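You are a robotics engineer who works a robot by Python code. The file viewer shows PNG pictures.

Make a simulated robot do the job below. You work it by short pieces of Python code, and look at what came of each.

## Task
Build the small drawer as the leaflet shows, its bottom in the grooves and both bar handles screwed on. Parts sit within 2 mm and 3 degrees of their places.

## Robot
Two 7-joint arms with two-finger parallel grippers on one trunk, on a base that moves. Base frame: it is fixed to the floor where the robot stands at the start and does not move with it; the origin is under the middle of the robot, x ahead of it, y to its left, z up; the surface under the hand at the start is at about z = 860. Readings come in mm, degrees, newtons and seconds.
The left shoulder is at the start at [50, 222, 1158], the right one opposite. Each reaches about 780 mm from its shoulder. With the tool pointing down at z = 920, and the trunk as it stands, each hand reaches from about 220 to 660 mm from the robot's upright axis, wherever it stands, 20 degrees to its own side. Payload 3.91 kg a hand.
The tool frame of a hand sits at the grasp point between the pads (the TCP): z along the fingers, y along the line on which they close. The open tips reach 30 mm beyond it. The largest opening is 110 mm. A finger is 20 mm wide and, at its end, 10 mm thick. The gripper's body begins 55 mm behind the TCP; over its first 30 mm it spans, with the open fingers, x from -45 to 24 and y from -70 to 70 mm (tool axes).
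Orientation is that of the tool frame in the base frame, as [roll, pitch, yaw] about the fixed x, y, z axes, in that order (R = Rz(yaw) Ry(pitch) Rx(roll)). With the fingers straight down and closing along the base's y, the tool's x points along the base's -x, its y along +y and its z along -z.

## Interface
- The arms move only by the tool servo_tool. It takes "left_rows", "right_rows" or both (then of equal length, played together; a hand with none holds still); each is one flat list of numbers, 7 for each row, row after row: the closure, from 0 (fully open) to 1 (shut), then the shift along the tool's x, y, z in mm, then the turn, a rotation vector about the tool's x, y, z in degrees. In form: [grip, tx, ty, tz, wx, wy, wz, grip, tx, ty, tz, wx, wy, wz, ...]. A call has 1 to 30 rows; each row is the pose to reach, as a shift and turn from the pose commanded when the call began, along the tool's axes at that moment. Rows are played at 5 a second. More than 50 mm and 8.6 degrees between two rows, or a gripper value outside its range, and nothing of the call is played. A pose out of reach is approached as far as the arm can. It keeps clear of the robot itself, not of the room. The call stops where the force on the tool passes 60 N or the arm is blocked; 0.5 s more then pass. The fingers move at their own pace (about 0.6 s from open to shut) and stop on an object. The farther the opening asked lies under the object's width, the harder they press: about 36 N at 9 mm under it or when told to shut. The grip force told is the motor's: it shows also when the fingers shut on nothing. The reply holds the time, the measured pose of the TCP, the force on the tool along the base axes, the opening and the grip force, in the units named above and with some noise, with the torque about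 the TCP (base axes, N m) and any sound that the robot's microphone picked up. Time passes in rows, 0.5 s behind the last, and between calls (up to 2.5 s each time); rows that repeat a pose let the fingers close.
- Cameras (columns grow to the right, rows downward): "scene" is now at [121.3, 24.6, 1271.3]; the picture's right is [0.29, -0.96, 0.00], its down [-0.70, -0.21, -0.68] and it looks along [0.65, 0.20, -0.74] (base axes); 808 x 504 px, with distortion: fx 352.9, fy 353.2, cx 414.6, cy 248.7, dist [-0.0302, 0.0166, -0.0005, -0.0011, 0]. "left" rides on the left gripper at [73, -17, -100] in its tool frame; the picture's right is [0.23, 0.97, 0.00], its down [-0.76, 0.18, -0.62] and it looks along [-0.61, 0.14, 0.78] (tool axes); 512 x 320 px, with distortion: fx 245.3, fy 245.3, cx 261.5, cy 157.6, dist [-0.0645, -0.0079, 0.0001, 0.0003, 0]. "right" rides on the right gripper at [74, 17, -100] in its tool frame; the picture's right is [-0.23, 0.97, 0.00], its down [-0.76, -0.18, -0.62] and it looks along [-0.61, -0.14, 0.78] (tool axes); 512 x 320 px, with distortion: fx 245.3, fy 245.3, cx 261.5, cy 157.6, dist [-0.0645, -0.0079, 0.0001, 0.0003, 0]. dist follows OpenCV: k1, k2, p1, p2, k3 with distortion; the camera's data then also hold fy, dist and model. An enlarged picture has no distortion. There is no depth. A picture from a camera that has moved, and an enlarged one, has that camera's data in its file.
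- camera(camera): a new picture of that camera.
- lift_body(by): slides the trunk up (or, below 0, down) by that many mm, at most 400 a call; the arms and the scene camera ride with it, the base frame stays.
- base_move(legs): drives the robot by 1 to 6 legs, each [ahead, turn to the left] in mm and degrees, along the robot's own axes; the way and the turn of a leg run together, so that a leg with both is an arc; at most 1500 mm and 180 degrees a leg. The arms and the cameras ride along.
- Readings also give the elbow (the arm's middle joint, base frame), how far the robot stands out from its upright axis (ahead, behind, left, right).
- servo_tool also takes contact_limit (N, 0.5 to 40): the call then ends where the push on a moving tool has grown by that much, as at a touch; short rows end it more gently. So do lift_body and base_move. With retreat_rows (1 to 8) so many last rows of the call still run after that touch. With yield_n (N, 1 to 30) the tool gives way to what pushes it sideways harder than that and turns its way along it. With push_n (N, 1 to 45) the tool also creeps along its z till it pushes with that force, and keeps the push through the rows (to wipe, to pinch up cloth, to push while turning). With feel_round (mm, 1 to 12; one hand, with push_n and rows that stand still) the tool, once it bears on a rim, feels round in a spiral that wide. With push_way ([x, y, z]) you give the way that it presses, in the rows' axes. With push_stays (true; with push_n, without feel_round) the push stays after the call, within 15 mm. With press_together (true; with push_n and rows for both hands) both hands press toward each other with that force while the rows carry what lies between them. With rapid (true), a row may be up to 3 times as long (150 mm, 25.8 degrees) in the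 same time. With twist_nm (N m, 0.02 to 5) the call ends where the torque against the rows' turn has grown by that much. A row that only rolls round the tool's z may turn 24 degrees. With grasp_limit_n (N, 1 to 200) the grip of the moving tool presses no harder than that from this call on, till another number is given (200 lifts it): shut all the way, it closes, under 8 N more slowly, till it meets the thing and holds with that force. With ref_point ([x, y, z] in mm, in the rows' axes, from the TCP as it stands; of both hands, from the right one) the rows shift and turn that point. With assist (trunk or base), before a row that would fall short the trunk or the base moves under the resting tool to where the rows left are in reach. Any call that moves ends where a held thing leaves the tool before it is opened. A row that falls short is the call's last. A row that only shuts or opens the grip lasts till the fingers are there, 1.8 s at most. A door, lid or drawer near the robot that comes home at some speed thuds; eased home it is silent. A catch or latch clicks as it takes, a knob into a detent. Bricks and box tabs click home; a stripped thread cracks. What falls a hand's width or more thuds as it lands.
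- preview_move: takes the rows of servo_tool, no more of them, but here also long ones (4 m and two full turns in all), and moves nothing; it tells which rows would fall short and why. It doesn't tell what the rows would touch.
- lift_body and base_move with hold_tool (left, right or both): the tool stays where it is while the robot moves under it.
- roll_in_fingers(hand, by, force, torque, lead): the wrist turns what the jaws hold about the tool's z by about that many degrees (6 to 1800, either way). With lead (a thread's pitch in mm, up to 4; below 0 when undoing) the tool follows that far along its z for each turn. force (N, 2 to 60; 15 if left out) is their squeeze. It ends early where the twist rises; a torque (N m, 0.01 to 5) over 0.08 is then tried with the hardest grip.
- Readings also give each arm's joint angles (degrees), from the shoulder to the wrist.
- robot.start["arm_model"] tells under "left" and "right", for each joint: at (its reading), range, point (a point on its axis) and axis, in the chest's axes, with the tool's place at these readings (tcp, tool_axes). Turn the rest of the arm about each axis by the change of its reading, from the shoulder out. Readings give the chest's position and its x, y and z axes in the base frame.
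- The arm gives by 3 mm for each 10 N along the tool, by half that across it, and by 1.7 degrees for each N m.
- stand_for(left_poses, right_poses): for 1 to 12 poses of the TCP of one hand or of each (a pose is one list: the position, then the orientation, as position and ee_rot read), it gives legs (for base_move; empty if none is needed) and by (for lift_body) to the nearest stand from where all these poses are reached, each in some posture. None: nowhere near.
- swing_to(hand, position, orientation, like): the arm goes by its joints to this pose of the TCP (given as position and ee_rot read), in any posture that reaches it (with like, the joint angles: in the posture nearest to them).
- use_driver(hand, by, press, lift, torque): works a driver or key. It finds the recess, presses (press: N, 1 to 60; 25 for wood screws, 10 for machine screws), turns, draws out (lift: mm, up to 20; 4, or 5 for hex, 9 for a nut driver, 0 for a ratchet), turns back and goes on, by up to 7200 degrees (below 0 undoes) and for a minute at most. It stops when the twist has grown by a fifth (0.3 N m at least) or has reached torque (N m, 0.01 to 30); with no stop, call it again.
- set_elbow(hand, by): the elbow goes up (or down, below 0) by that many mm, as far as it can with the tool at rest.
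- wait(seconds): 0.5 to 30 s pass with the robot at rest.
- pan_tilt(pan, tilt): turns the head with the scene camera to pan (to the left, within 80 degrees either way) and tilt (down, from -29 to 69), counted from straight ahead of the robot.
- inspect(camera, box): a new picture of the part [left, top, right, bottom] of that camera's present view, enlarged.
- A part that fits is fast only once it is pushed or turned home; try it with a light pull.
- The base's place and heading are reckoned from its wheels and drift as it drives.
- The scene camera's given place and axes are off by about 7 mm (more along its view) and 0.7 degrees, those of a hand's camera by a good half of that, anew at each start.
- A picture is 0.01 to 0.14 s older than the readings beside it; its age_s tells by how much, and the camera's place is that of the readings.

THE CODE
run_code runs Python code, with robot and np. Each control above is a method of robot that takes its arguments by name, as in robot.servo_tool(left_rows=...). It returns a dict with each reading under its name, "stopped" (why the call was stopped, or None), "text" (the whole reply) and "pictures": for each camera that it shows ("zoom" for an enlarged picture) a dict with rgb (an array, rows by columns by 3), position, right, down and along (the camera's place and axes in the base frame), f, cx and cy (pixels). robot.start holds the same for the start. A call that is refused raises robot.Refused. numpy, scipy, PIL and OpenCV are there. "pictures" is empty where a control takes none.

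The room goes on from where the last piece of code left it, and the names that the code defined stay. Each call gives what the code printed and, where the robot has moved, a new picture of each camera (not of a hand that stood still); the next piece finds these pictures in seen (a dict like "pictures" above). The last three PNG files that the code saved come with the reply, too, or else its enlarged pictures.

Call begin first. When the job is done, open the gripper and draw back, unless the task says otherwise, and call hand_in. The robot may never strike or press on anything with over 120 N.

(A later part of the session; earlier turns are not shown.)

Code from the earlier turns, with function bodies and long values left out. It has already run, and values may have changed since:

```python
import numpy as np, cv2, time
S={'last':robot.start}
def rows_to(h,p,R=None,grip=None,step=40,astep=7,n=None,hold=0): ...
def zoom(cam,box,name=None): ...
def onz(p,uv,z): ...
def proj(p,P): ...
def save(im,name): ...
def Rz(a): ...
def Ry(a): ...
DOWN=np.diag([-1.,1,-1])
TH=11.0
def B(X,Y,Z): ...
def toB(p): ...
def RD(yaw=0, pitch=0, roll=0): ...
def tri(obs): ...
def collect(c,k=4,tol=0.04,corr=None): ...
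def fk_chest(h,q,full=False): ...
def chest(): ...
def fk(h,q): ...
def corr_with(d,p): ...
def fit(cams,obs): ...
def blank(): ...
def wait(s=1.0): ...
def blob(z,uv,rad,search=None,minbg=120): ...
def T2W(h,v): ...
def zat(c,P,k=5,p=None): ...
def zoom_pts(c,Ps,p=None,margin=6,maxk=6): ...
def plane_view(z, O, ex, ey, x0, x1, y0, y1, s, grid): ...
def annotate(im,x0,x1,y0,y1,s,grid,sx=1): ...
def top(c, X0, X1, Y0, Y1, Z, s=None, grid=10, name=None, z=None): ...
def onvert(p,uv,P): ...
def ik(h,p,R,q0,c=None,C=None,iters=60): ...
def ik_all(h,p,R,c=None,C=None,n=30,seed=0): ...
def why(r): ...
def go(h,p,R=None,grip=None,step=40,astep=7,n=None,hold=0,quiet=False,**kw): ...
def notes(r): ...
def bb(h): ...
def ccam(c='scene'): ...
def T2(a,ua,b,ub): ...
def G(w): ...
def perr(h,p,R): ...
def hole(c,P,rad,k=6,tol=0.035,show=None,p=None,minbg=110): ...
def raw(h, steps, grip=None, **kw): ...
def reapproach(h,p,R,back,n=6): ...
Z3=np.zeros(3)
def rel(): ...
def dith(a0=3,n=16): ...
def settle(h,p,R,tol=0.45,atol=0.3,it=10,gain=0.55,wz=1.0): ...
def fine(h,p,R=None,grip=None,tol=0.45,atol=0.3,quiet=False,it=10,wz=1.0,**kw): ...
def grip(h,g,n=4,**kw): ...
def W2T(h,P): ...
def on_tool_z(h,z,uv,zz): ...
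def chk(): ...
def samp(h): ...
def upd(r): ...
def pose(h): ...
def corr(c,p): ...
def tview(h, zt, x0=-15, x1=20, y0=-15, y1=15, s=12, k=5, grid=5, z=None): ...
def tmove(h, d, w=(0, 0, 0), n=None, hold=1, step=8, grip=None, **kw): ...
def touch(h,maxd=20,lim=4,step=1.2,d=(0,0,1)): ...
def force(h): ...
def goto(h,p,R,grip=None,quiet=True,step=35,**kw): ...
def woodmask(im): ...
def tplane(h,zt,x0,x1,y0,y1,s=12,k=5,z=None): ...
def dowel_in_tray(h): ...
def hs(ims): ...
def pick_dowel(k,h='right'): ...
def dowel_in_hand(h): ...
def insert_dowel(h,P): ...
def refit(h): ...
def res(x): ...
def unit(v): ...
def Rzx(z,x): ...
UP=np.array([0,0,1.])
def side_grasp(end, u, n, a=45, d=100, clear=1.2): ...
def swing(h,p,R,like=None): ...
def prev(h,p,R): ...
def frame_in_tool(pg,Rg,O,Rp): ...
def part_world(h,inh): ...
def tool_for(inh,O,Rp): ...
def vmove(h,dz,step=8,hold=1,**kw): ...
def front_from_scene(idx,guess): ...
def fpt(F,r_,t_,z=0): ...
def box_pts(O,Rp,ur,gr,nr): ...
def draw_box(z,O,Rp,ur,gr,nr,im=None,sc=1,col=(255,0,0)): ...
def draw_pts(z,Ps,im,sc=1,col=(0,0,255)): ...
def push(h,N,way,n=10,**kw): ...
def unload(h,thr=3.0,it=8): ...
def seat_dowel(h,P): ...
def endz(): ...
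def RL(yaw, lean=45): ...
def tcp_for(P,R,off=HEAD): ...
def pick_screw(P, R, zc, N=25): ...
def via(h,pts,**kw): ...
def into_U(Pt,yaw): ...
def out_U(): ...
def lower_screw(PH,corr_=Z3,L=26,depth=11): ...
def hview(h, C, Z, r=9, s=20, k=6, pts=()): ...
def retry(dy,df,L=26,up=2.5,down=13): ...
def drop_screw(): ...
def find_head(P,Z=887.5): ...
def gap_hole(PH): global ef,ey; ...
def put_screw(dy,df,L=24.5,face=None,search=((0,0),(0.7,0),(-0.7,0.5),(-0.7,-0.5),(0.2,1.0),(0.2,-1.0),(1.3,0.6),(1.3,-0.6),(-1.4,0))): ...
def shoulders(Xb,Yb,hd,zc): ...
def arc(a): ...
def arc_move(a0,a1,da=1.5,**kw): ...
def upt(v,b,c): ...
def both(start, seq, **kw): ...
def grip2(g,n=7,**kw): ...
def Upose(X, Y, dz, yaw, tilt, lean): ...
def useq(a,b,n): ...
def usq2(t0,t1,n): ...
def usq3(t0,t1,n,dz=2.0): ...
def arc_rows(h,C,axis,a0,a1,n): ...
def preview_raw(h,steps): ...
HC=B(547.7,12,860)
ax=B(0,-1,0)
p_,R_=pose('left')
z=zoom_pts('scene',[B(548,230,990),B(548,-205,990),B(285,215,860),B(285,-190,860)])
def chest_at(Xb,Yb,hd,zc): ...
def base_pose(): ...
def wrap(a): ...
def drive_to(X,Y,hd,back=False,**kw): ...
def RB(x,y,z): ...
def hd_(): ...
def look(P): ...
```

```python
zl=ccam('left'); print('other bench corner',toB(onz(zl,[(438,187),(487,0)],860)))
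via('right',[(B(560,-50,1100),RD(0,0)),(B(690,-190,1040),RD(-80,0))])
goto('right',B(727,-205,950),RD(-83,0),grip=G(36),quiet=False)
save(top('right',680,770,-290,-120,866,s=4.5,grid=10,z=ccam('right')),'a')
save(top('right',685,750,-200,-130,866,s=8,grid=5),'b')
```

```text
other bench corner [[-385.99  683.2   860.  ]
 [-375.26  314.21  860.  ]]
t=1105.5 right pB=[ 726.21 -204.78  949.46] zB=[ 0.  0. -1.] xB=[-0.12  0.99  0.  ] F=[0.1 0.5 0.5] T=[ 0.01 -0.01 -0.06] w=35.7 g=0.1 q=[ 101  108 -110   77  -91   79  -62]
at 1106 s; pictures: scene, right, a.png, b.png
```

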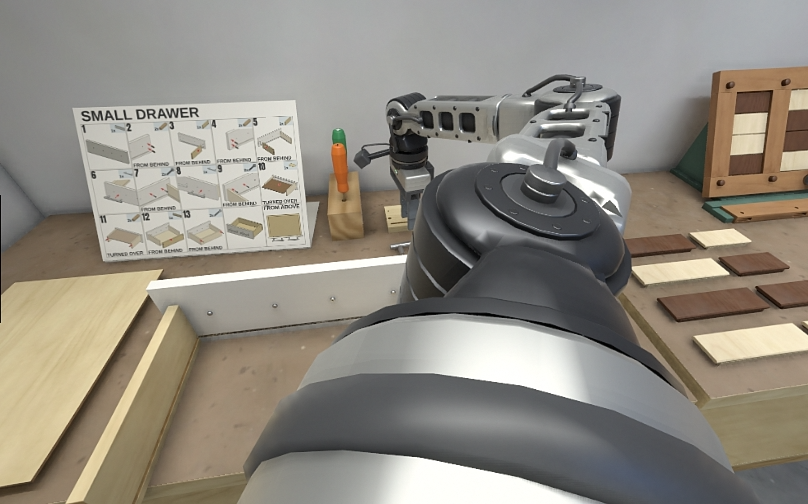

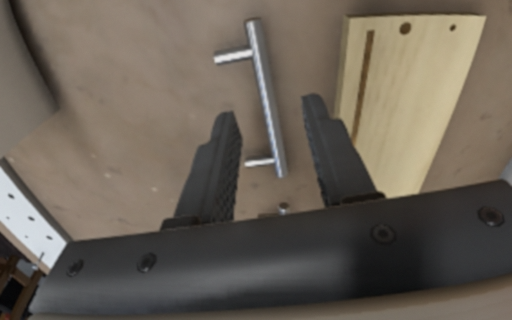

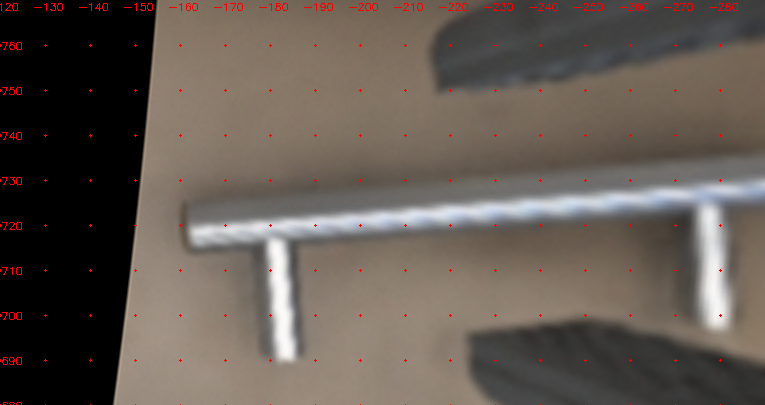

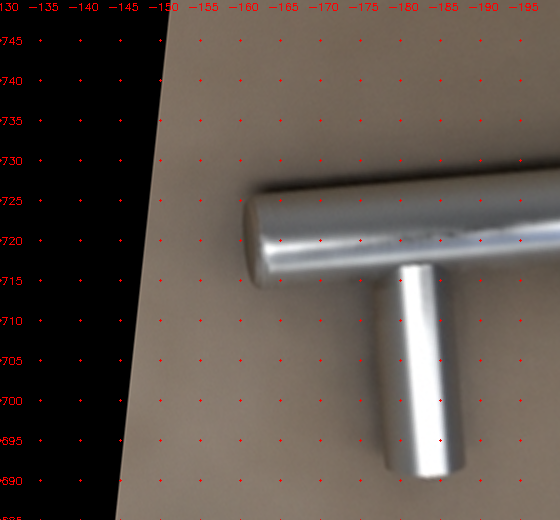

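```python
OB0=np.zeros(3)
def Bv(X,Y,Z): return Rz(TH)@np.array([X,Y,Z],float)
def B(X,Y,Z): return Bv(X,Y,Z)
# keep B linear (origin at 0); drift is absorbed as a rotation TH plus a shift DX of all bench places
DX=np.zeros(3)
def W(X,Y,Z): return Bv(X,Y,Z)+DX
def toW(p): return toB(np.array(p,float)-DX)
def register(meas,known):
    global TH,DX
    m=np.array(meas)[:,:2]; k=np.array(known,float)[:,:2]; mc,kc=m.mean(0),k.mean(0); a,b=k-kc,m-mc
    th=np.degrees(np.arctan2((a[:,0]*b[:,1]-a[:,1]*b[:,0]).sum(),(a*b).sum()))
    TH=th; DX=np.r_[mc-Rz(th)[:2,:2]@kc,0]; print('TH',round(th,2),'DX',DX,'res',(toW(np.array(meas))[:,:2]-k).round(1).tolist())
def base_pose():
    x,y,hd=S['st']['robot x, y, heading']; q=toW([x,y,0]); return q[0],q[1],wrap(hd-TH)
def RB(x,y,z):
    X,Y,h=base_pose(); return W(X,Y,0)+Rz(TH+h)@np.array([x,y,z],float)
def look(P):
    X,Y,h=base_pose(); q=(toW(P)-[X,Y,0])@Rz(h); zc=S['st']['chest position'][2]+150
    pan=np.degrees(np.arctan2(q[1],q[0]-40)); tilt=np.degrees(np.arctan2(zc-q[2],np.hypot(q[0]-40,q[1])-80))
    upd(robot.pan_tilt(pan=float(np.clip(pan,-79,79)),tilt=float(np.clip(tilt,-25,68)))); wait(0.5)
def top(c,X0,X1,Y0,Y1,Z,s=None,grid=10,name=None,z=None):
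    if z is None: z=zoom_pts(c,[W(x,y,Z) for x in(X0,X1) for y in (Y0,Y1)])
    s=s or min(800/(Y1-Y0),600/(X1-X0))
    im=plane_view(z,W(0,0,Z),B(0,-1,0),B(1,0,0),-Y1,-Y0,X0,X1,s,grid)
    return annotate(im,-Y1,-Y0,X0,X1,s,grid,-1)
def bb(h):
    st=S['st']; p,R=pose(h)
    print(f"t={st['t']} {h} p={toW(p).round(1)} z={toB(R[:,2])} x={toB(R[:,0])} F={toB(st[h+'_force']).round(1)} T={toB(st[h+'_torque'])} w={st[h+'_gripper_width']} g={st[h+'_grasp_force']} q={np.round(st[h+'_joint angles']).astype(int)}")
H1=B(725.1,-229.3,866); H1ang=TH+4.2
ps=ccam('scene')
register([onz(ps,(163,270),878.5),onz(ps,(333,240),860),onz(ps,(362,238),860),onz(ps,(147,283),984.5),H1],[(704.3,302.8),(766.4,-16.3),(766.8,-86.5),(546.5,216.2),(727,-207)])
print(np.round(base_pose(),1))
Rh=Rz(H1ang-90)@DOWN
goto('right',H1+[0,0,25.5],Rh,step=10,contact_limit=6); grip('right',1,n=6); bb('right'); vmove('right',40,step=8)
via('right',[(W(680,-60,950),RD(-90,0))]); print(robot.preview_move(right_rows=rows_to('right',W(625,130,950),RD(-90,0)))['text']); blank()
```

```text
TH 9.59 DX [ 5.92 -1.85  0.  ] res [[-1.0, -2.2], [4.7, -3.3], [1.1, 3.2], [-2.9, 4.0], [-2.0, -1.6]]
[  24.4 -117.5   67.1]
t=1110.5 right p=[ 725.4 -207.1  890.3] z=[ 0.  0. -1.] x=[-0.09  1.    0.  ] F=[0.8 0.7 0.7] T=[-0.02  0.    0.02] w=10.8 g=35.7 q=[ 100  107 -122   72  -86   68  -63]
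every row is in reach
at 1114 s; pictures: scene, right
```

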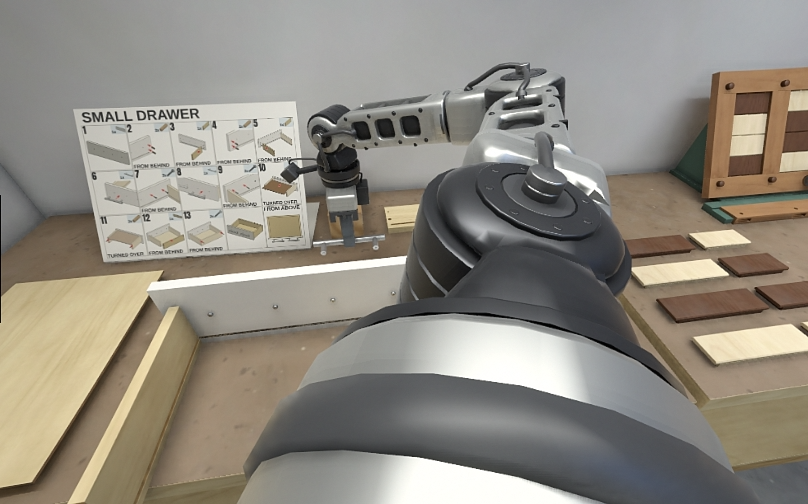

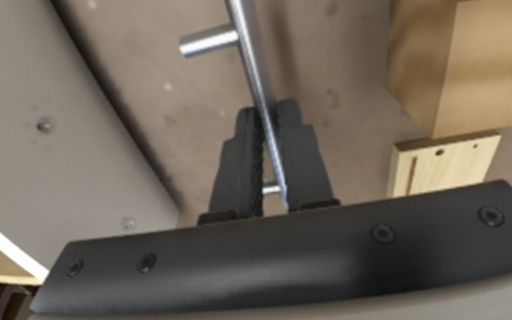

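```python
def set_down(h,fast,slow=12,lim=3):
    vmove(h,-fast,step=8); vmove(h,-slow,step=0.8,hold=0,contact_limit=lim)
goto('right',W(638,120,950),RD(-90,0))
set_down('right',52); grip('right',G(36)); vmove('right',70,step=15)
via('right',[(W(680,-150,980),RD(-90,0))])
prev('right',W(741,-390,950),RD(-90,0))
goto('right',W(741,-390,950),RD(-90,0),quiet=False)
save(top('right',690,780,-480,-310,866,s=4.5,grid=10,z=ccam('right')),'a')
```

```text
! stopped in row 10 (right hand): the force on the tool changed by as much as was asked; the commanded pose now lies on the row's line, as far along as the tool got
every row is in reach
t=1127.1 right p=[ 740.5 -389.6  951.1] z=[ 0. -0. -1.] x=[ 0.  1. -0.] F=[-0.2  0.1  0.8] T=[ 0.01 -0.   -0.01] w=35.7 g=0.0 q=[ 104  117 -109   49  -91   81  -90]
at 1127 s; pictures: scene, right, a.png
```

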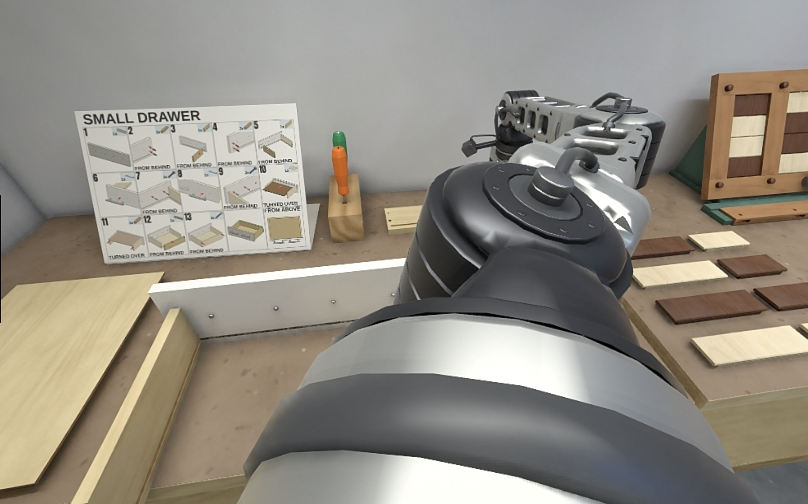

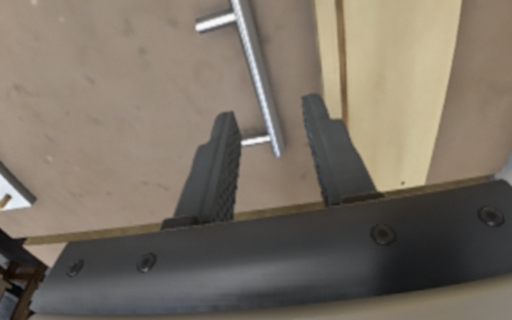

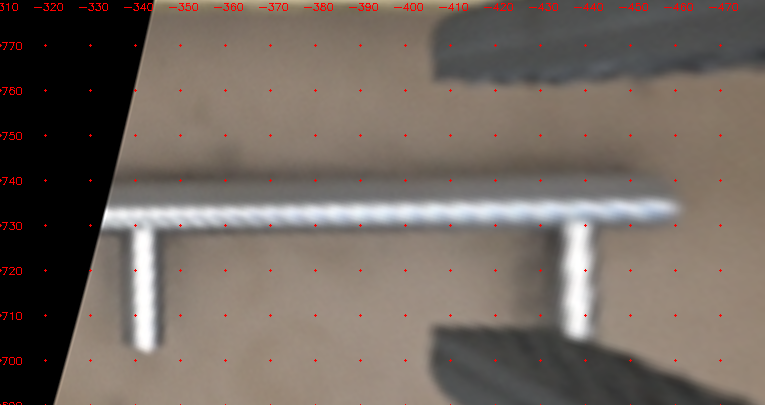

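```python
goto('right',W(735,-390,891.5),RD(-89,0),grip=G(28),step=10,contact_limit=6); grip('right',1,n=6); bb('right'); vmove('right',55,step=8)
via('right',[(W(680,-150,950),RD(-90,0)),(W(680,0,950),RD(-90,0))])
goto('right',W(692,120,950),RD(-90,0))
set_down('right',52); grip('right',G(30)); vmove('right',70,step=15)
via('right',[(W(660,60,1100),RD(-90,0))])
r=upd(robot.lift_body(by=float(min(30,S['st']['trunk travel left (down, up)'][1]-3))))
prev('right',W(821,-52,1115),RD(-90,0))
goto('right',W(821,-52,1120),RD(-90,0),grip=G(50),quiet=False)
save(top('right',790,850,-85,-20,1055,s=8,grid=5),'a')
```

```text
t=1131.6 right p=[ 734.9 -390.1  891.4] z=[-0. -0. -1.] x=[-0.02  1.   -0.  ] F=[ 0.2 -0.1  0.1] T=[ 0.02 -0.01 -0.03] w=10.9 g=35.8 q=[ 114  117 -124   44  -89   74  -94]
   ! stopped in row 11 (right hand): the force on the tool changed by as much as was asked; the commanded pose now lies on the row's line, as far along as the tool got
every row is in reach
t=1152.1 right p=[ 820.3  -53.1 1120.4] z=[-0. -0. -1.] x=[-0.  1. -0.] F=[ 0.4  0.3 -0.3] T=[0.04 0.   0.  ] w=50.0 g=0.0 q=[104  62 -97  12 -94  98 -73]
at 1152 s; pictures: scene, right, left, a.png
```

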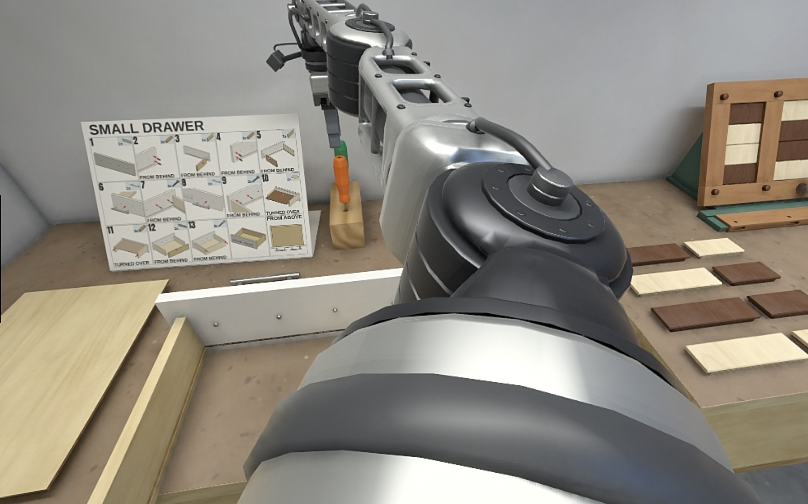

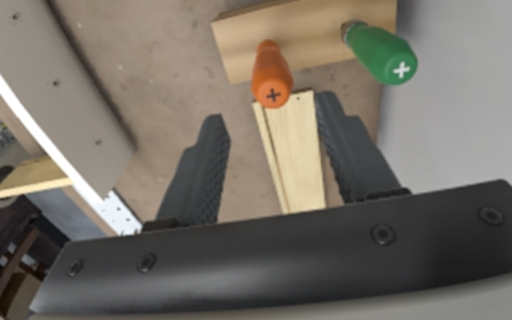

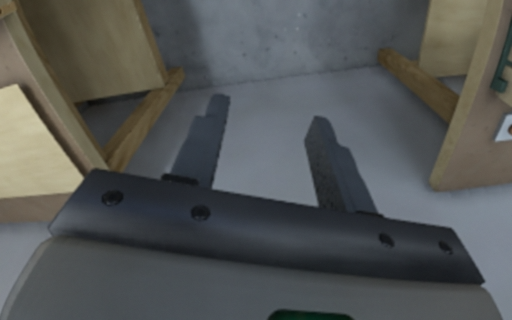

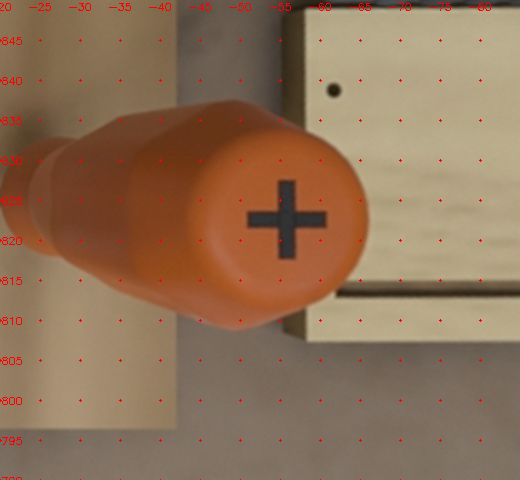

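```python
DRV_TOP=W(822.6,-55.0,1056.5)
goto('right',DRV_TOP+[0,0,35],RD(-90,0),step=10)
im=top('right',800,845,-78,-32,1056.5,s=8,grid=5); save(im,'a')
goto('right',DRV_TOP+B(0,0.3,-10),RD(-90,0),step=6,contact_limit=6)
grip('right',1,n=7); bb('right'); DRV_GRIP=(toW(pose('right')[0]),toB(pose('right')[1].T))
vmove('right',12,step=2,contact_limit=8); bb('right')
vmove('right',66,step=4,contact_limit=8); bb('right')
z=zat('scene',W(822,-54,990),3); save(z['rgb'],'b')
```

```text
t=1157.7 right p=[ 823.   -55.6 1046.1] z=[-0. -0. -1.] x=[ 0.  1. -0.] F=[-0.4 -0.7  0.9] T=[0.   0.   0.01] w=30.9 g=35.9 q=[ 90  66 -93  17 -87  90 -71]
t=1159.3 right p=[ 822.   -54.9 1058.9] z=[-0.   -0.01 -1.  ] x=[-0.    1.   -0.01] F=[-0.1 -0.9  0. ] T=[-0.07  0.03  0.01] w=30.9 g=35.9 q=[ 93  66 -94  18 -89  91 -71]
t=1163.3 right p=[ 820.8  -54.9 1124.7] z=[-0. -0. -1.] x=[-0.  1. -0.] F=[ 1.  -0.3  0.3] T=[0.01 0.02 0.  ] w=30.9 g=35.9 q=[104  60 -97   8 -94  98 -76]
at 1163 s; pictures: scene, right, a.png, b.png
```

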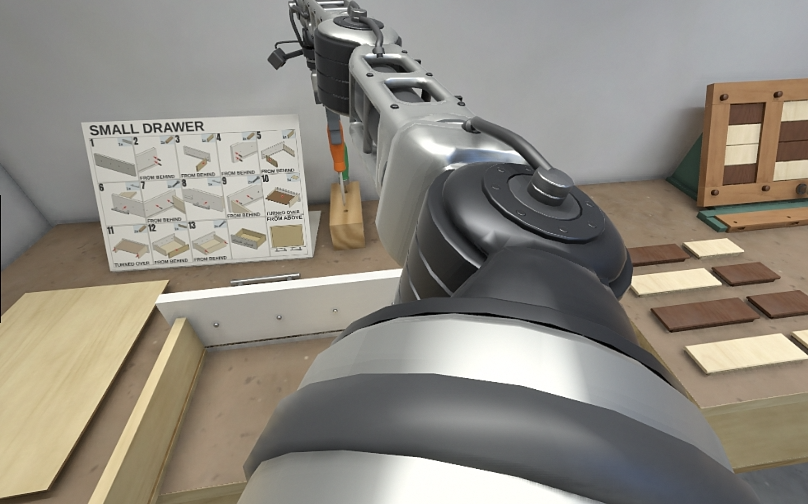

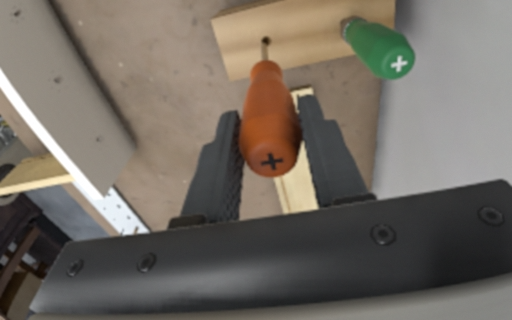

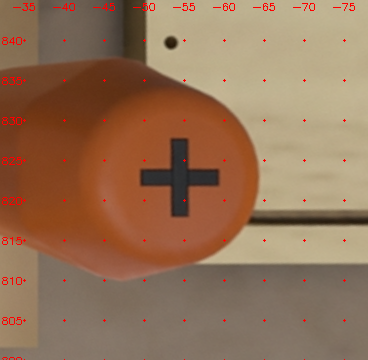

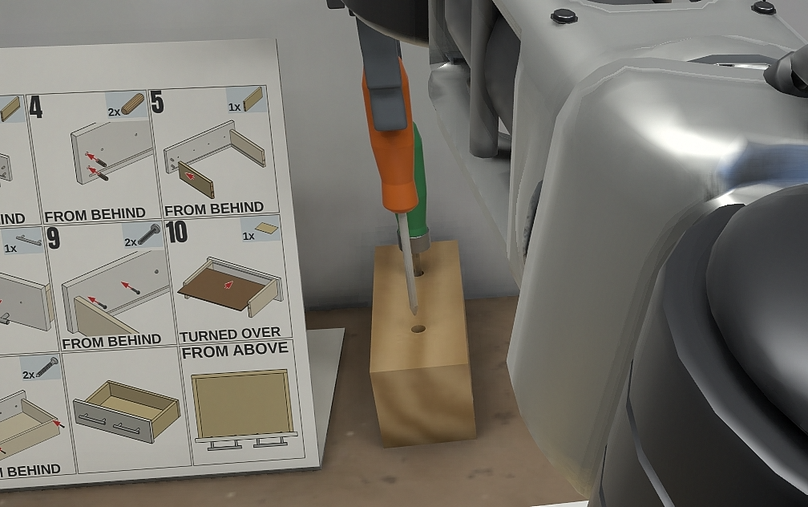

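```python
Pt=T2W('right',[0,0,186])
zs=zat('scene',Pt,6); zr=zat('right',Pt,6)
pts=T2W('right',[[0,0,186],[0,0,176],[0,0,130]])
a=draw_pts(zs,pts,np.ascontiguousarray(zs['rgb']))[100:400,300:520]; b=draw_pts(zr,pts,np.ascontiguousarray(zr['rgb']))[40:280,156:356]
save(hs([cv2.resize(a,None,fx=2,fy=2,interpolation=cv2.INTER_CUBIC),cv2.resize(b,None,fx=2.5,fy=2.5,interpolation=cv2.INTER_CUBIC)]),'a')
print(proj(zs,pts),proj(zr,pts))
```

```text
[[412.39 259.58]
 [409.03 236.48]
 [392.83 125.29]] [[256.63 166.89]
 [257.19 181.88]
 [260.26 264.89]]
at 1163 s; pictures: a.png
```

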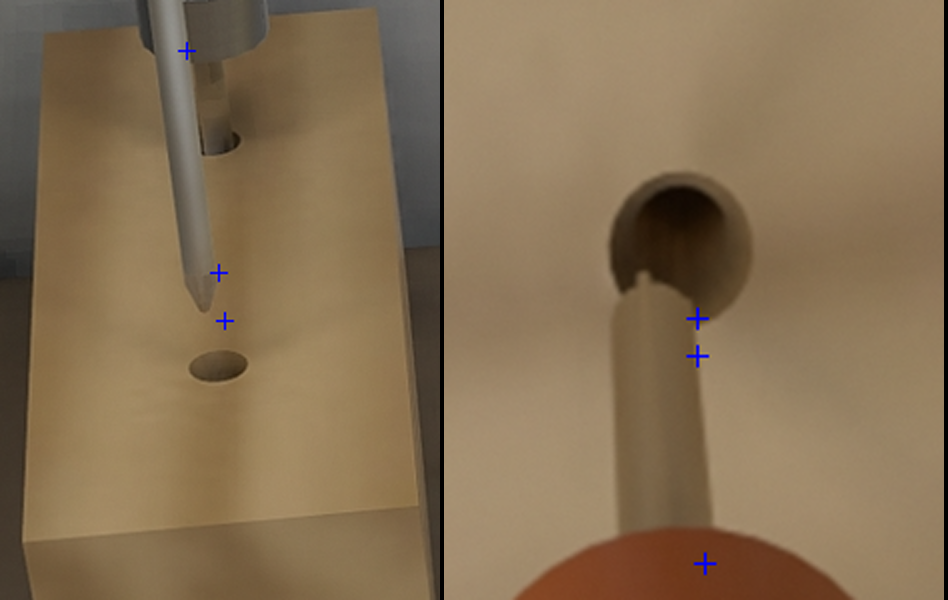

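```python
tipW=tri([(zs,(402,256)),(zr,(239.2,156))]); print(W2T('right',tipW))
holeW=tri([(zs,(409,283)),(zr,((681-444)/2.5+156,247/2.5+40))]); print(toW(holeW),W2T('right',holeW))
def drv_tip(zt=184.5,show=None):
    # shaft centre line from the hand camera: y from the silhouette's middle, x from its end
    im=tplane('right',zt,-14,12,-10,10,s=14,k=6); return annotate(im,-10,10,-14,12,14,2)
d=holeW-tipW; d[2]=0; print(toB(d))
raw('right',[(d,Z3)]*3); i0=drv_tip()
vmove('right',-35,step=2,contact_limit=4); bb('right')
for v in ([3,0,0],[3,0,0],[-6,0,0],[-3,0,0],[-3,0,0],[6,0,0],[0,3,0],[0,3,0],[0,-6,0],[0,-3,0],[0,-3,0],[0,6,0]):
    tmove('right',v,n=2,hold=4); print(v,(force('right')@pose('right')[1]).round(2),(np.array(S['st']['right_torque'])@pose('right')[1]).round(2))
vmove('right',35,step=4); i1=drv_tip(); save(hs([i0,i1]),'a')
```

```text
[  3.4   -2.53 182.51]
[820.24 -52.96 928.88] [  2.57  -0.43 195.8 ]
[ 2.1  -0.87  0.  ]
   ! right hand out of reach, approached as far as the arm can: row 1 (row 1: the arm is stretched; short by 5.0 mm and 0.0 degrees)
t=1168.8 right p=[ 821.   -55.2 1090. ] z=[ 0. -0. -1.] x=[-0.  1. -0.] F=[ 1.6 -0.9 -0.7] T=[-0.09 -0.25 -0.02] w=30.8 g=35.9 q=[ 97  67 -92  21 -94  95 -69]
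[3, 0, 0] [-1.02  1.25 -0.29] [-0.28 -0.22  0.  ]
[3, 0, 0] [-1.07  0.33  0.11] [-0.26 -0.21  0.03]
[-6, 0, 0] [1.69 0.18 0.21] [-0.17  0.19 -0.01]
[-3, 0, 0] [ 1.63 -0.03  0.51] [-0.17  0.19 -0.01]
[-3, 0, 0] [1.13 0.5  0.7 ] [-0.13  0.2  -0.  ]
[6, 0, 0] [-0.74  0.89  1.4 ] [-0.08 -0.21 -0.04]
[0, 3, 0] [-1.52 -0.56  0.81] [ 0.05 -0.11  0.  ]
[0, 3, 0] [-0.31 -1.17  0.01] [ 0.22 -0.23  0.  ]
[0, -6, 0] [-1.33  1.31 -1.39] [-0.33 -0.15 -0.03]
[0, -3, 0] [-0.13  3.22  0.14] [-0.5  -0.14  0.04]
[0, -3, 0] [ 0.22  2.98 -0.36] [-0.58 -0.07 -0.02]
[0, 6, 0] [ 0.17 -0.37  0.7 ] [ 0.   -0.03  0.  ]
at 1188 s; pictures: scene, a.png
```

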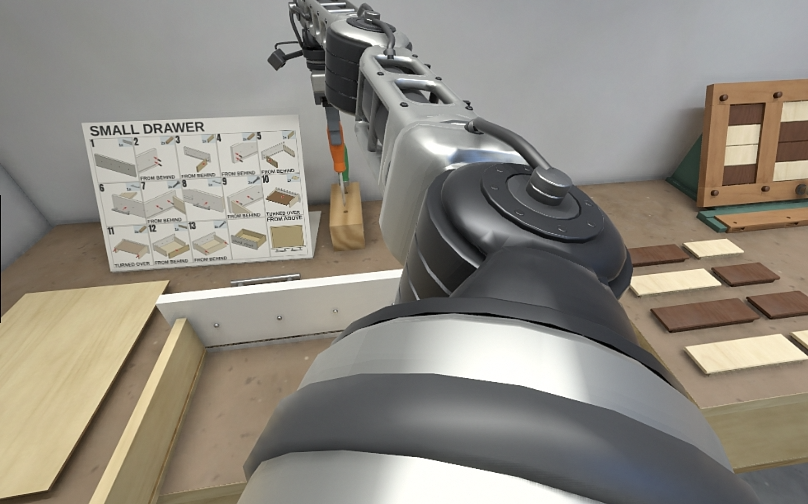

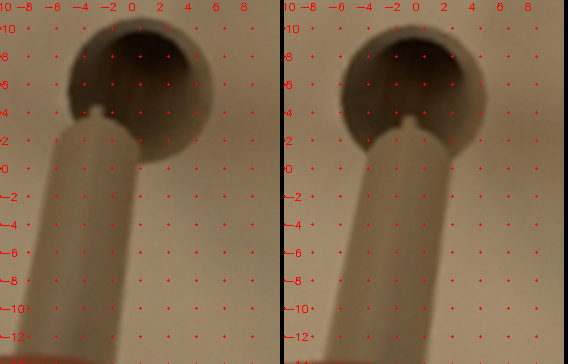

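```python
vmove('right',-68,step=4,contact_limit=5); r=vmove('right',-16,step=0.8,hold=0,contact_limit=4); bb('right')
grip('right',G(45),n=6)
i0=top('right',800,845,-78,-32,1056.5,s=8,grid=5)
vmove('right',7,step=2); grip('right',1,n=7); bb('right')
vmove('right',12,step=2,contact_limit=8); vmove('right',58,step=4,contact_limit=8); bb('right')
save(hs([i0,drv_tip(189.5)]),'a')
```

```text
! stopped in row 16 (right hand): the force on the tool changed by as much as was asked; the commanded pose now lies on the row's line, as far along as the tool got
t=1195.5 right p=[ 819.9  -55.  1046.6] z=[-0. -0. -1.] x=[ 0.  1. -0.] F=[-0.3  1.3 -0.2] T=[ 0.03  0.01 -0.03] w=31.1 g=36.2 q=[ 89  68 -89  23 -90  90 -68]
t=1200.2 right p=[ 819.8  -55.2 1056.7] z=[-0. -0. -1.] x=[ 0.  1. -0.] F=[ 0.6 -0.3  0.1] T=[-0.   -0.02  0.01] w=30.6 g=35.9 q=[ 90  68 -89  23 -91  91 -68]
t=1205.3 right p=[ 819.2  -54.5 1125.6] z=[-0.   -0.01 -1.  ] x=[ 0.    1.   -0.01] F=[ 0.2  0.3 -1.4] T=[-0.01  0.   -0.02] w=30.6 g=36.3 q=[103  64 -91  16 -99  99 -72]
at 1205 s; pictures: scene, a.png
```

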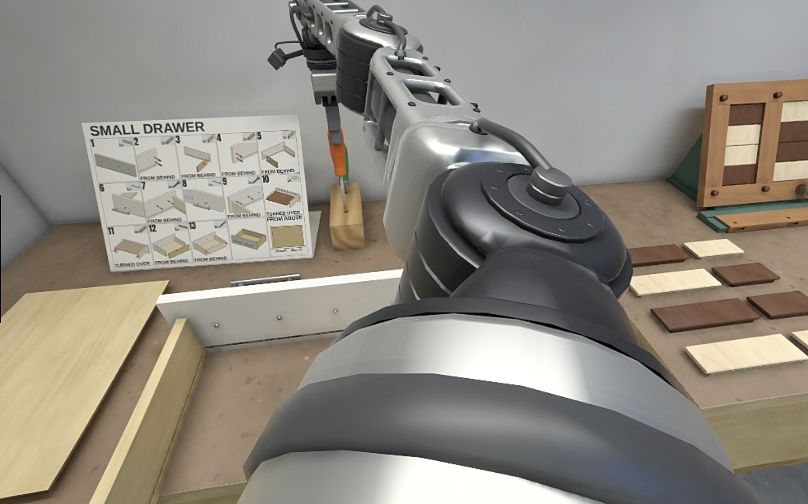

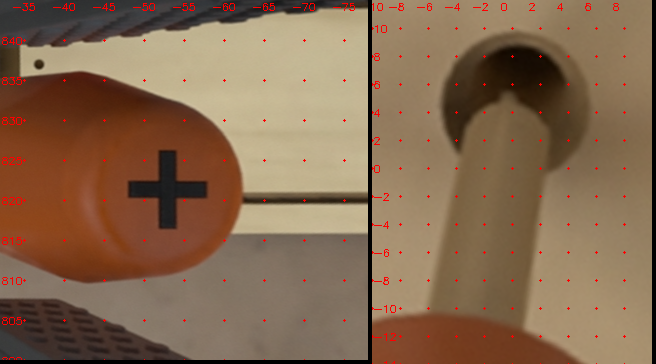

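```python
vmove('right',-25,step=2,contact_limit=4)
tmove('right',[4.4,0,0],n=4,hold=3); tmove('right',[-1.5,0,0],n=2)
vmove('right',25,step=3); i0=drv_tip(193); bb('right')
DRV_PUT=toW(pose('right')[0])
via('right',[(W(760,-54,1140),RD(-90,0)),(W(690,-54,1210),RD(-90,0)),(W(560,-54,1230),RD(-90,0))])
save(i0,'a')
```

```text
t=1213.0 right p=[ 819.3  -52.  1125.7] z=[-0. -0. -1.] x=[ 0.  1. -0.] F=[-0.8  0.3 -1.4] T=[-0.02 -0.02 -0.01] w=30.6 g=36.0 q=[103  64 -91  16 -99  99 -72]
   ! right hand out of reach, approached as far as the arm can: row 4 (row 4: joint 1, 3, 6 at its end (1 is at the shoulder); short by 14.0 mm and 0.0 degrees)
t=1216.3 right p=[ 700.   -53.1 1201.1] z=[-0. -0. -1.] x=[ 0.  1. -0.] F=[ 0.1  0.5 -0.2] T=[-0.02  0.01  0.02] w=30.6 g=36.4 q=[ 166   86 -141   76  -93  116  -36]
Traceback (most recent call last):
  File "code119", line 6, in <module>
    via('right',[(W(760,-54,1140),RD(-90,0)),(W(690,-54,1210),RD(-90,0)),(W(560,-54,1230),RD(-90,0))])
    ~~~^^^^^^^^^^^^^^^^^^^^^^^^^^^^^^^^^^^^^^^^^^^^^^^^^^^^^^^^^^^^^^^^^^^^^^^^^^^^^^^^^^^^^^^^^^^^^^^
  File "code85", line 7, in via
    bb(h); raise RuntimeError('stopped or short: %s %s'%(dp,dw))
           ^^^^^^^^^^^^^^^^^^^^^^^^^^^^^^^^^^^^^^^^^^^^^^^^^^^^^
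RuntimeError: stopped or short: [-9.71 -2.6   8.88] [ 0.24 -0.21  0.22]
at 1216 s; pictures: scene, right, 2157_zoom.png
```

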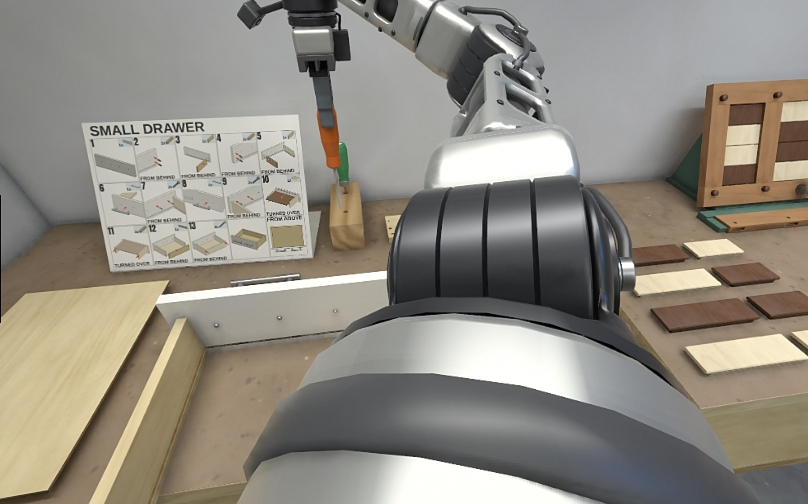

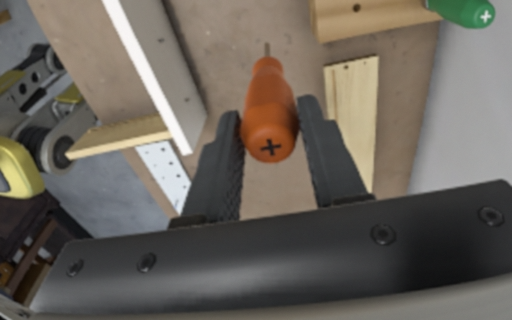

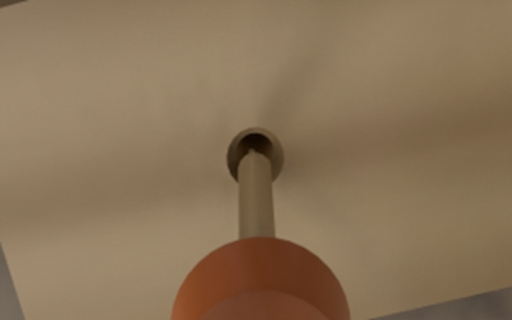

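```python
save(i0,'a')
def Rrob(z,x):
    Rm=Rz(TH+hd_()); return Rzx(Rm@np.array(z,float),Rm@np.array(x,float))
via('left',[(RB(330,340,1150),Rz(hd_())@RD(0,0))])
R=pose('right')[1]; print('x in robot',R[:,0]@Rz(TH+hd_()))
Rt=Rrob([0,1,0],[1,0,0])
if 'every' in robot.preview_move(right_rows=rows_to('right',RB(350,-120,1150),Rt))['text']:
    via('right',[(RB(350,-120,1150),Rt)])
else: prev('right',RB(350,-120,1150),Rt)
bb('right'); print(S['st']['stands out'])
```

```text
x in robot [ 0.92  0.39 -0.  ]
right hand would fall short: row 1, 2 (row 1: joint 1, 3, 6 at its end (1 is at the shoulder); short by 12.0 mm and 2.0 degrees; another posture of the arm reaches the last pose; with assist the robot looks for a place from which the rows are in reach)
t=1218.0 right p=[ 700.   -52.9 1201.3] z=[-0. -0. -1.] x=[ 0.  1. -0.] F=[-0.1 -0.3 -0.1] T=[ 0.02  0.02 -0.09] w=30.6 g=36.4 q=[ 166   86 -141   76  -93  116  -36]
[420.0, 293.0, 577.0, 660.0]
at 1218 s; pictures: scene, left, a.png
```

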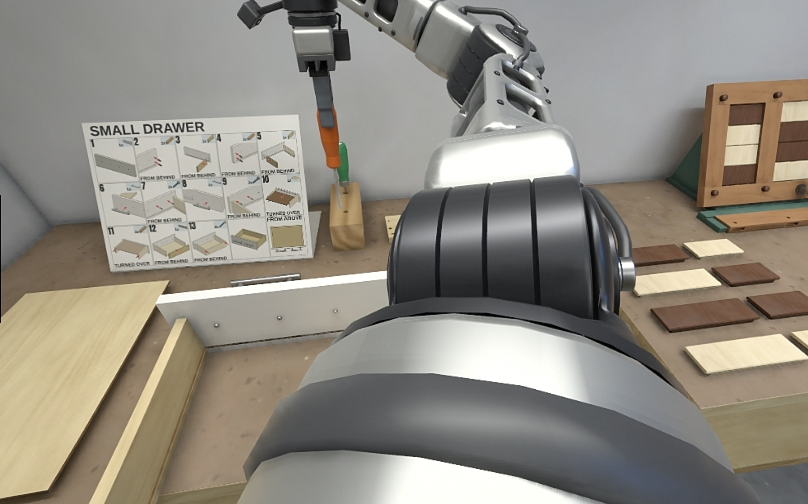

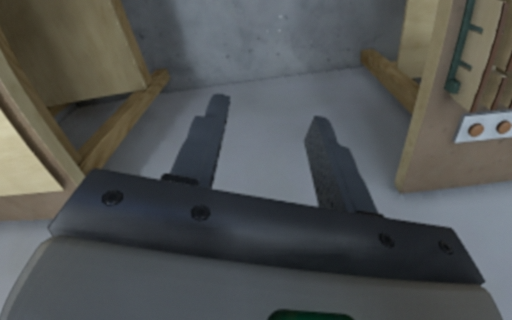

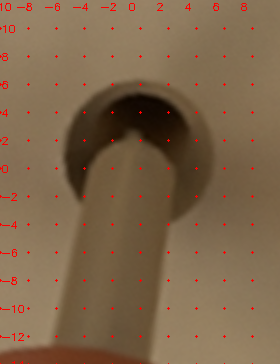

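```python
blank()
def safe_via(h,pts,**kw):
    for P,R in pts:
        t=robot.preview_move(**{h+'_rows':rows_to(h,P,R,step=30)})['text']
        if 'every row' not in t: print('NOT DONE:',t); return False
        via(h,[(P,R)],**kw)
    return True
ok=safe_via('right',[(RB(400,-480,1180),Rrob([0.64,0,-0.77],[0.77,0.2,0.64])),(RB(450,-300,1160),Rrob([0.6,0.6,-0.5],[0.4,0.2,0.8])),(RB(370,-120,1130),Rrob([0.1,1,0],[0,0,1]))])
bb('right'); print(S['st']['stands out'])
```

```text
t=1223.6 right p=[ 278.7  176.1 1128. ] z=[-0.88  0.47 -0.01] x=[-0.  0.  1.] F=[-0.3 -0.4 -1.3] T=[-0.02 -0.08  0.  ] w=30.6 g=36.1 q=[  97   72 -120  119   17   41 -124]
[420.0, 293.0, 576.0, 567.0]
at 1224 s; pictures: scene, right
```

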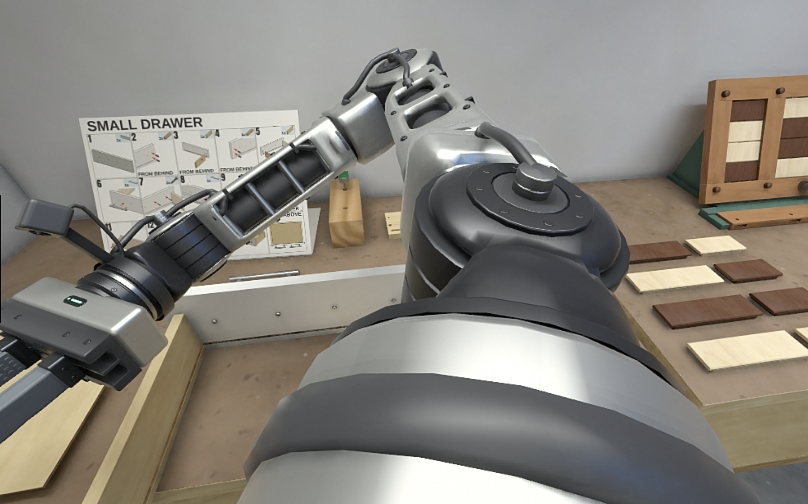

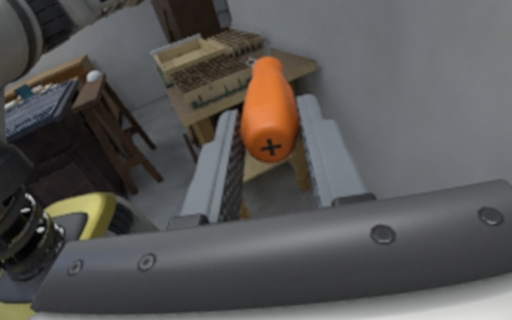

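```python
upd(robot.pan_tilt(pan=79,tilt=25)); wait(0.5); ps=ccam('scene'); save(ps['rgb'],'a')
z=ccam('right'); z=corr('right',zoom('right',[130,10,350,147])); save(z['rgb'],'b')
print(toW(S['st']['left_elbow']),toW(S['st']['right_elbow']))
```

```text
[-402.95  190.78 1249.2 ] [ 543.   -158.88 1237.4 ]
at 1227 s; pictures: scene, right, a.png, b.png
```

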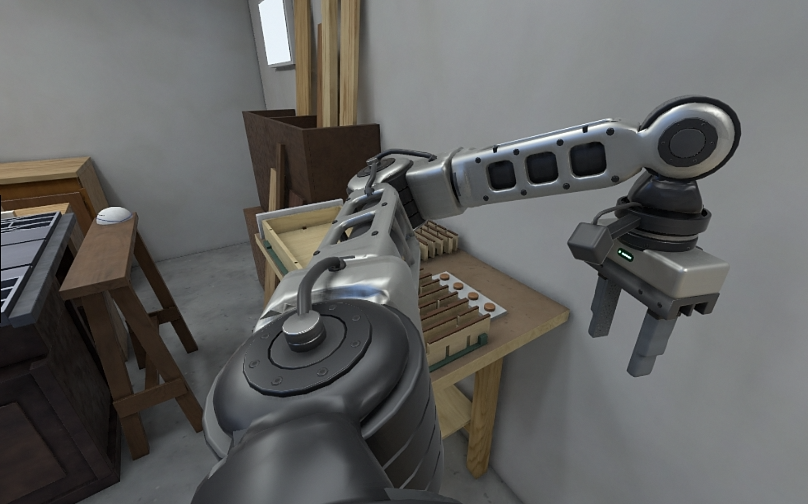

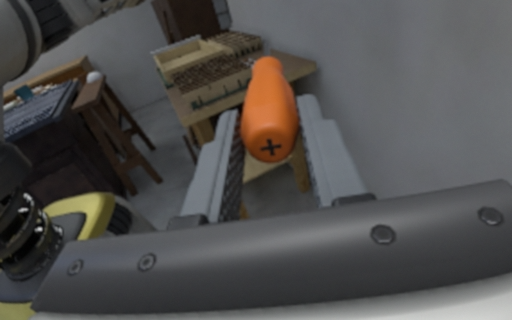

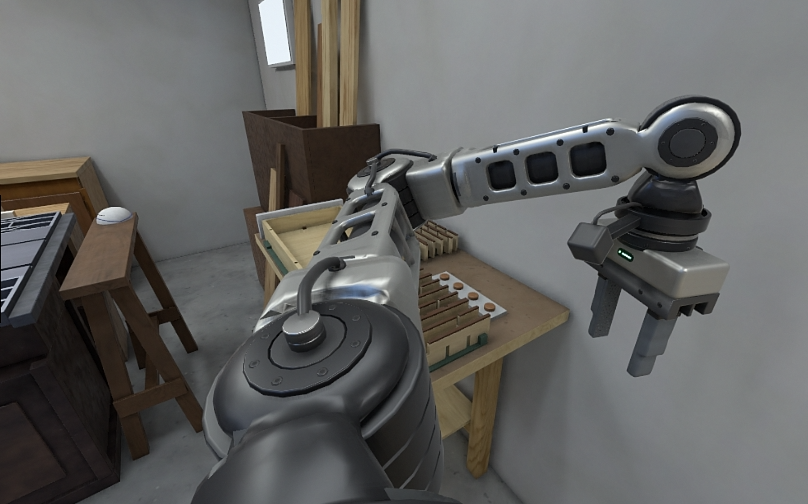

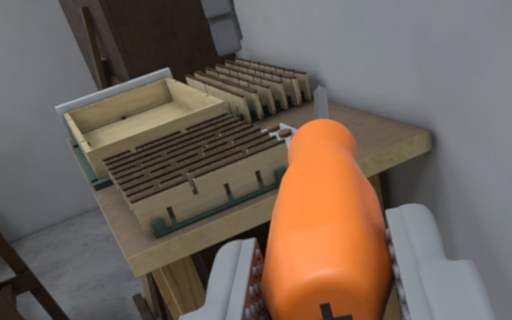

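```python
blank()
upd(robot.pan_tilt(pan=0,tilt=45))
r=upd(robot.base_move(legs=[[0,-153],[-330,0]])); notes(r); print(np.round(base_pose(),1))
look(W(450,0,900))
```

```text
[-16.3 200.8 -82.3]
at 1240 s; pictures: scene, right, left
```

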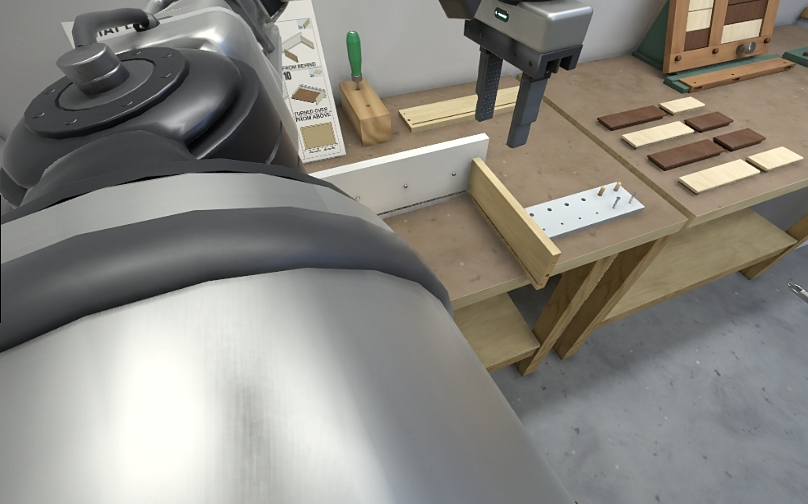

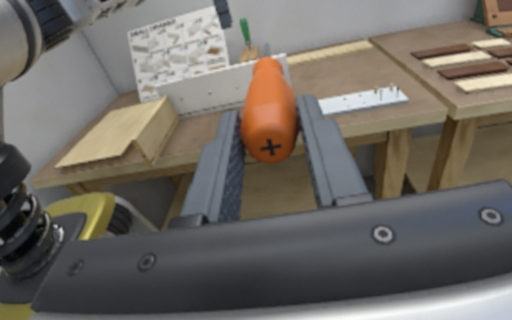

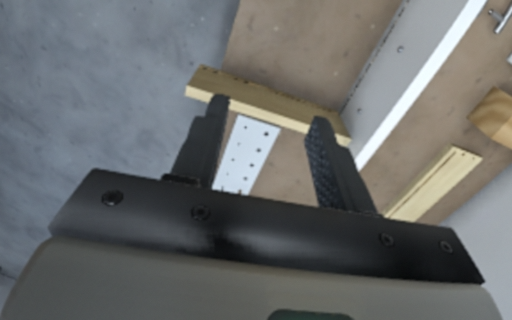

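```python
ps=ccam('scene')
register([onz(ps,(555,252),950),onz(ps,(488,138),984.5),onz(ps,(363,146),860),onz(ps,(391,138),860),onz(ps,(645,204),871)],[(285,-170),(528.5,-193),(766.4,-16.3),(766.8,-86.5),(364.5,-463)])
print(np.round(base_pose(),1))
x,y,h=base_pose()
drive_to(-5,325,-65,back=True)
look(W(500,-20,900))
```

```text
TH 10.93 DX [10.67 -1.61  0.  ] res [[-1.9, 2.1], [-3.5, 4.3], [-0.7, 0.7], [6.4, -0.6], [-0.2, -6.5]]
[-17.4 205.8 -84. ]
base [ -4.8 324.4 -64.2] [419.0, 293.0, 576.0, 567.0] 1232.8
at 1245 s; pictures: scene, right, left
```

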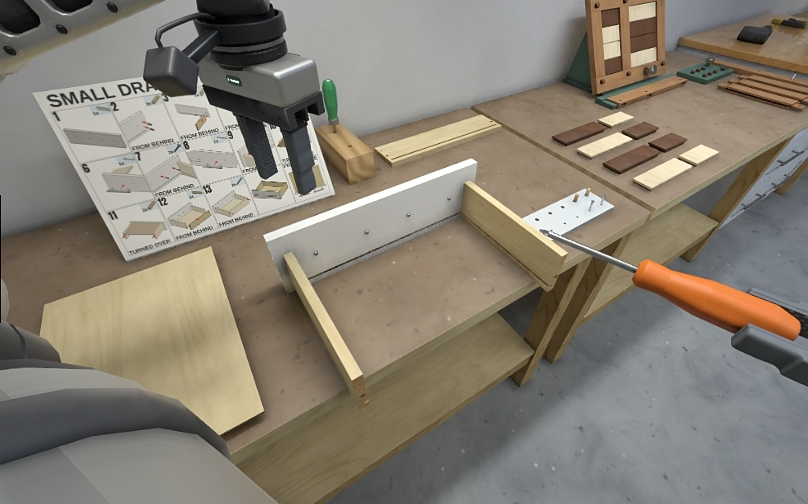

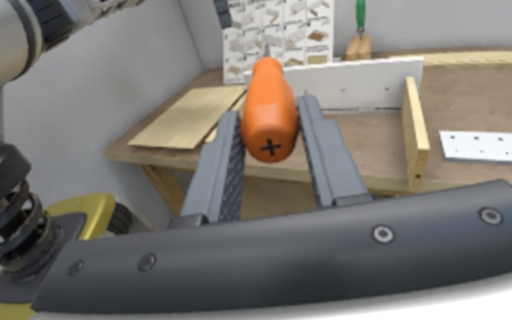

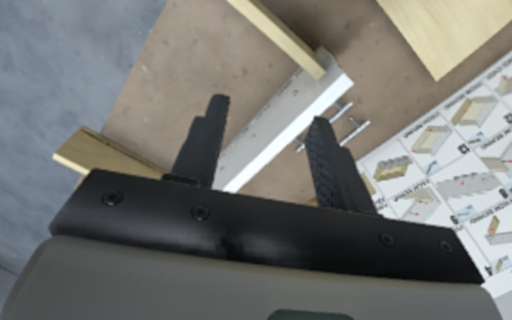

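```python
ps=ccam('scene')
register([onz(ps,(266,237),984.5),onz(ps,(477.5,162),984.5),onz(ps,(357,376),950),onz(ps,(564,252),950)],[(528.5,216.2),(528.5,-192.8),(283.5,193.7),(283.5,-170.3)])
print(np.round(base_pose(),1))
XF=528.5; YC=11.7; ZS=925.5; LT=193
a=top('scene',505,560,160,235,984.5,s=6,grid=5); b=top('scene',505,560,-210,-135,984.5,s=6,grid=5); save(hs([a,b]),'a')
for zc in (1230,1150,1090):
  c_,C_=chest(); c_=c_.copy(); c_[2]=zc
  for y in (140,44,-44,-140):
    sol=ik_all('right',W(XF-LT,YC+y,ZS),Rzx(B(1,0,0),UP),c_,C_,n=12)
    if sol: print(zc,y,round(sol[0][0]),sol[0][1].round(),toW(sol[0][2][3]).round())
    else: print(zc,y,None)
```

```text
TH 10.45 DX [ 7.27 -2.13  0.  ] res [[4.7, -0.2], [-2.5, 1.6], [-4.3, 0.6], [2.1, -1.9]]
[ -4.  324.2 -63.8]
1230 140 25 [ 14.   2. -73.  88. 107.   9.  87.] [-140.  114.  943.]
1230 44 28 [  21.    5.  -64.   83.  -27.    3. -132.] [-141.   75.  955.]
1230 -44 35 [  51.   12.  -95.   72. -110.  -23.  -14.] [-118.  -42. 1043.]
1230 -140 30 [  62.    7. -108.   52. -122.  -35.   17.] [ -85.  -60. 1085.]
1150 140 28 [  28.    5.  -82.  102.  -36.  -25. -117.] [-123.   51.  889.]
1150 44 34 [  62.   11. -104.   97.  -54.  -32.  -63.] [-104.  -67. 1005.]
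1150 -44 39 [  65.   16. -101.   87.  -75.  -23.  -37.] [-122.  -81. 1021.]
1150 -140 37 [  51.   14.  -70.   69.  -13.   14. -116.] [-129.  -49.  969.]
1090 140 27 [  52.    4.  -95.  110.  -31.  -42. -100.] [-79. -28. 905.]
1090 44 36 [  52.   13.  -85.  105.  -25.  -25. -102.] [-123.  -50.  912.]
1090 -44 41 [ 70.  18. -97.  95. -54. -20. -55.] [-129.  -94.  989.]
1090 -140 41 [  76.   18. -101.   78. -105.  -18.    4.] [-127. -102. 1016.]
at 1245 s; pictures: a.png
```

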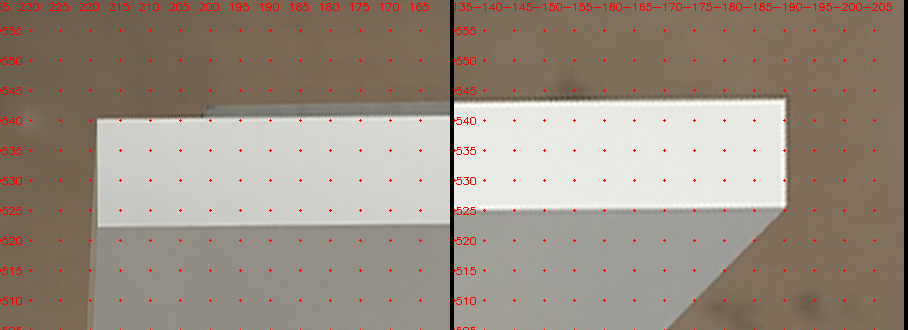

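```python
register([W(522.3,218.7,0),W(525.5,-190.2,0)],[(528.5,216.2),(528.5,-192.8)])
RH=RD(-90,0)
safe_via('left',[(W(620,130,1080),RH)])
goto('left',W(640,120,960),RH,grip=G(30),quiet=False)
save(top('left',590,720,30,210,866,s=4.5,grid=10,z=zoom_pts('left',[W(x,y,866) for x in(600,700) for y in (45,195)])),'a')
```

```text
TH 10.9 DX [ 3.14 -4.5   0.  ] res [[0.0, -0.0], [0.0, 0.0]]
t=1249.7 left p=[639.9 119.3 958.6] z=[-0. -0. -1.] x=[-0.  1. -0.] F=[-0.4  0.4  0.2] T=[0.01 0.03 0.  ] w=30.2 g=0.1 q=[ 77  68 -88  72  88 -79 -21]
at 1250 s; pictures: scene, left, a.png
```

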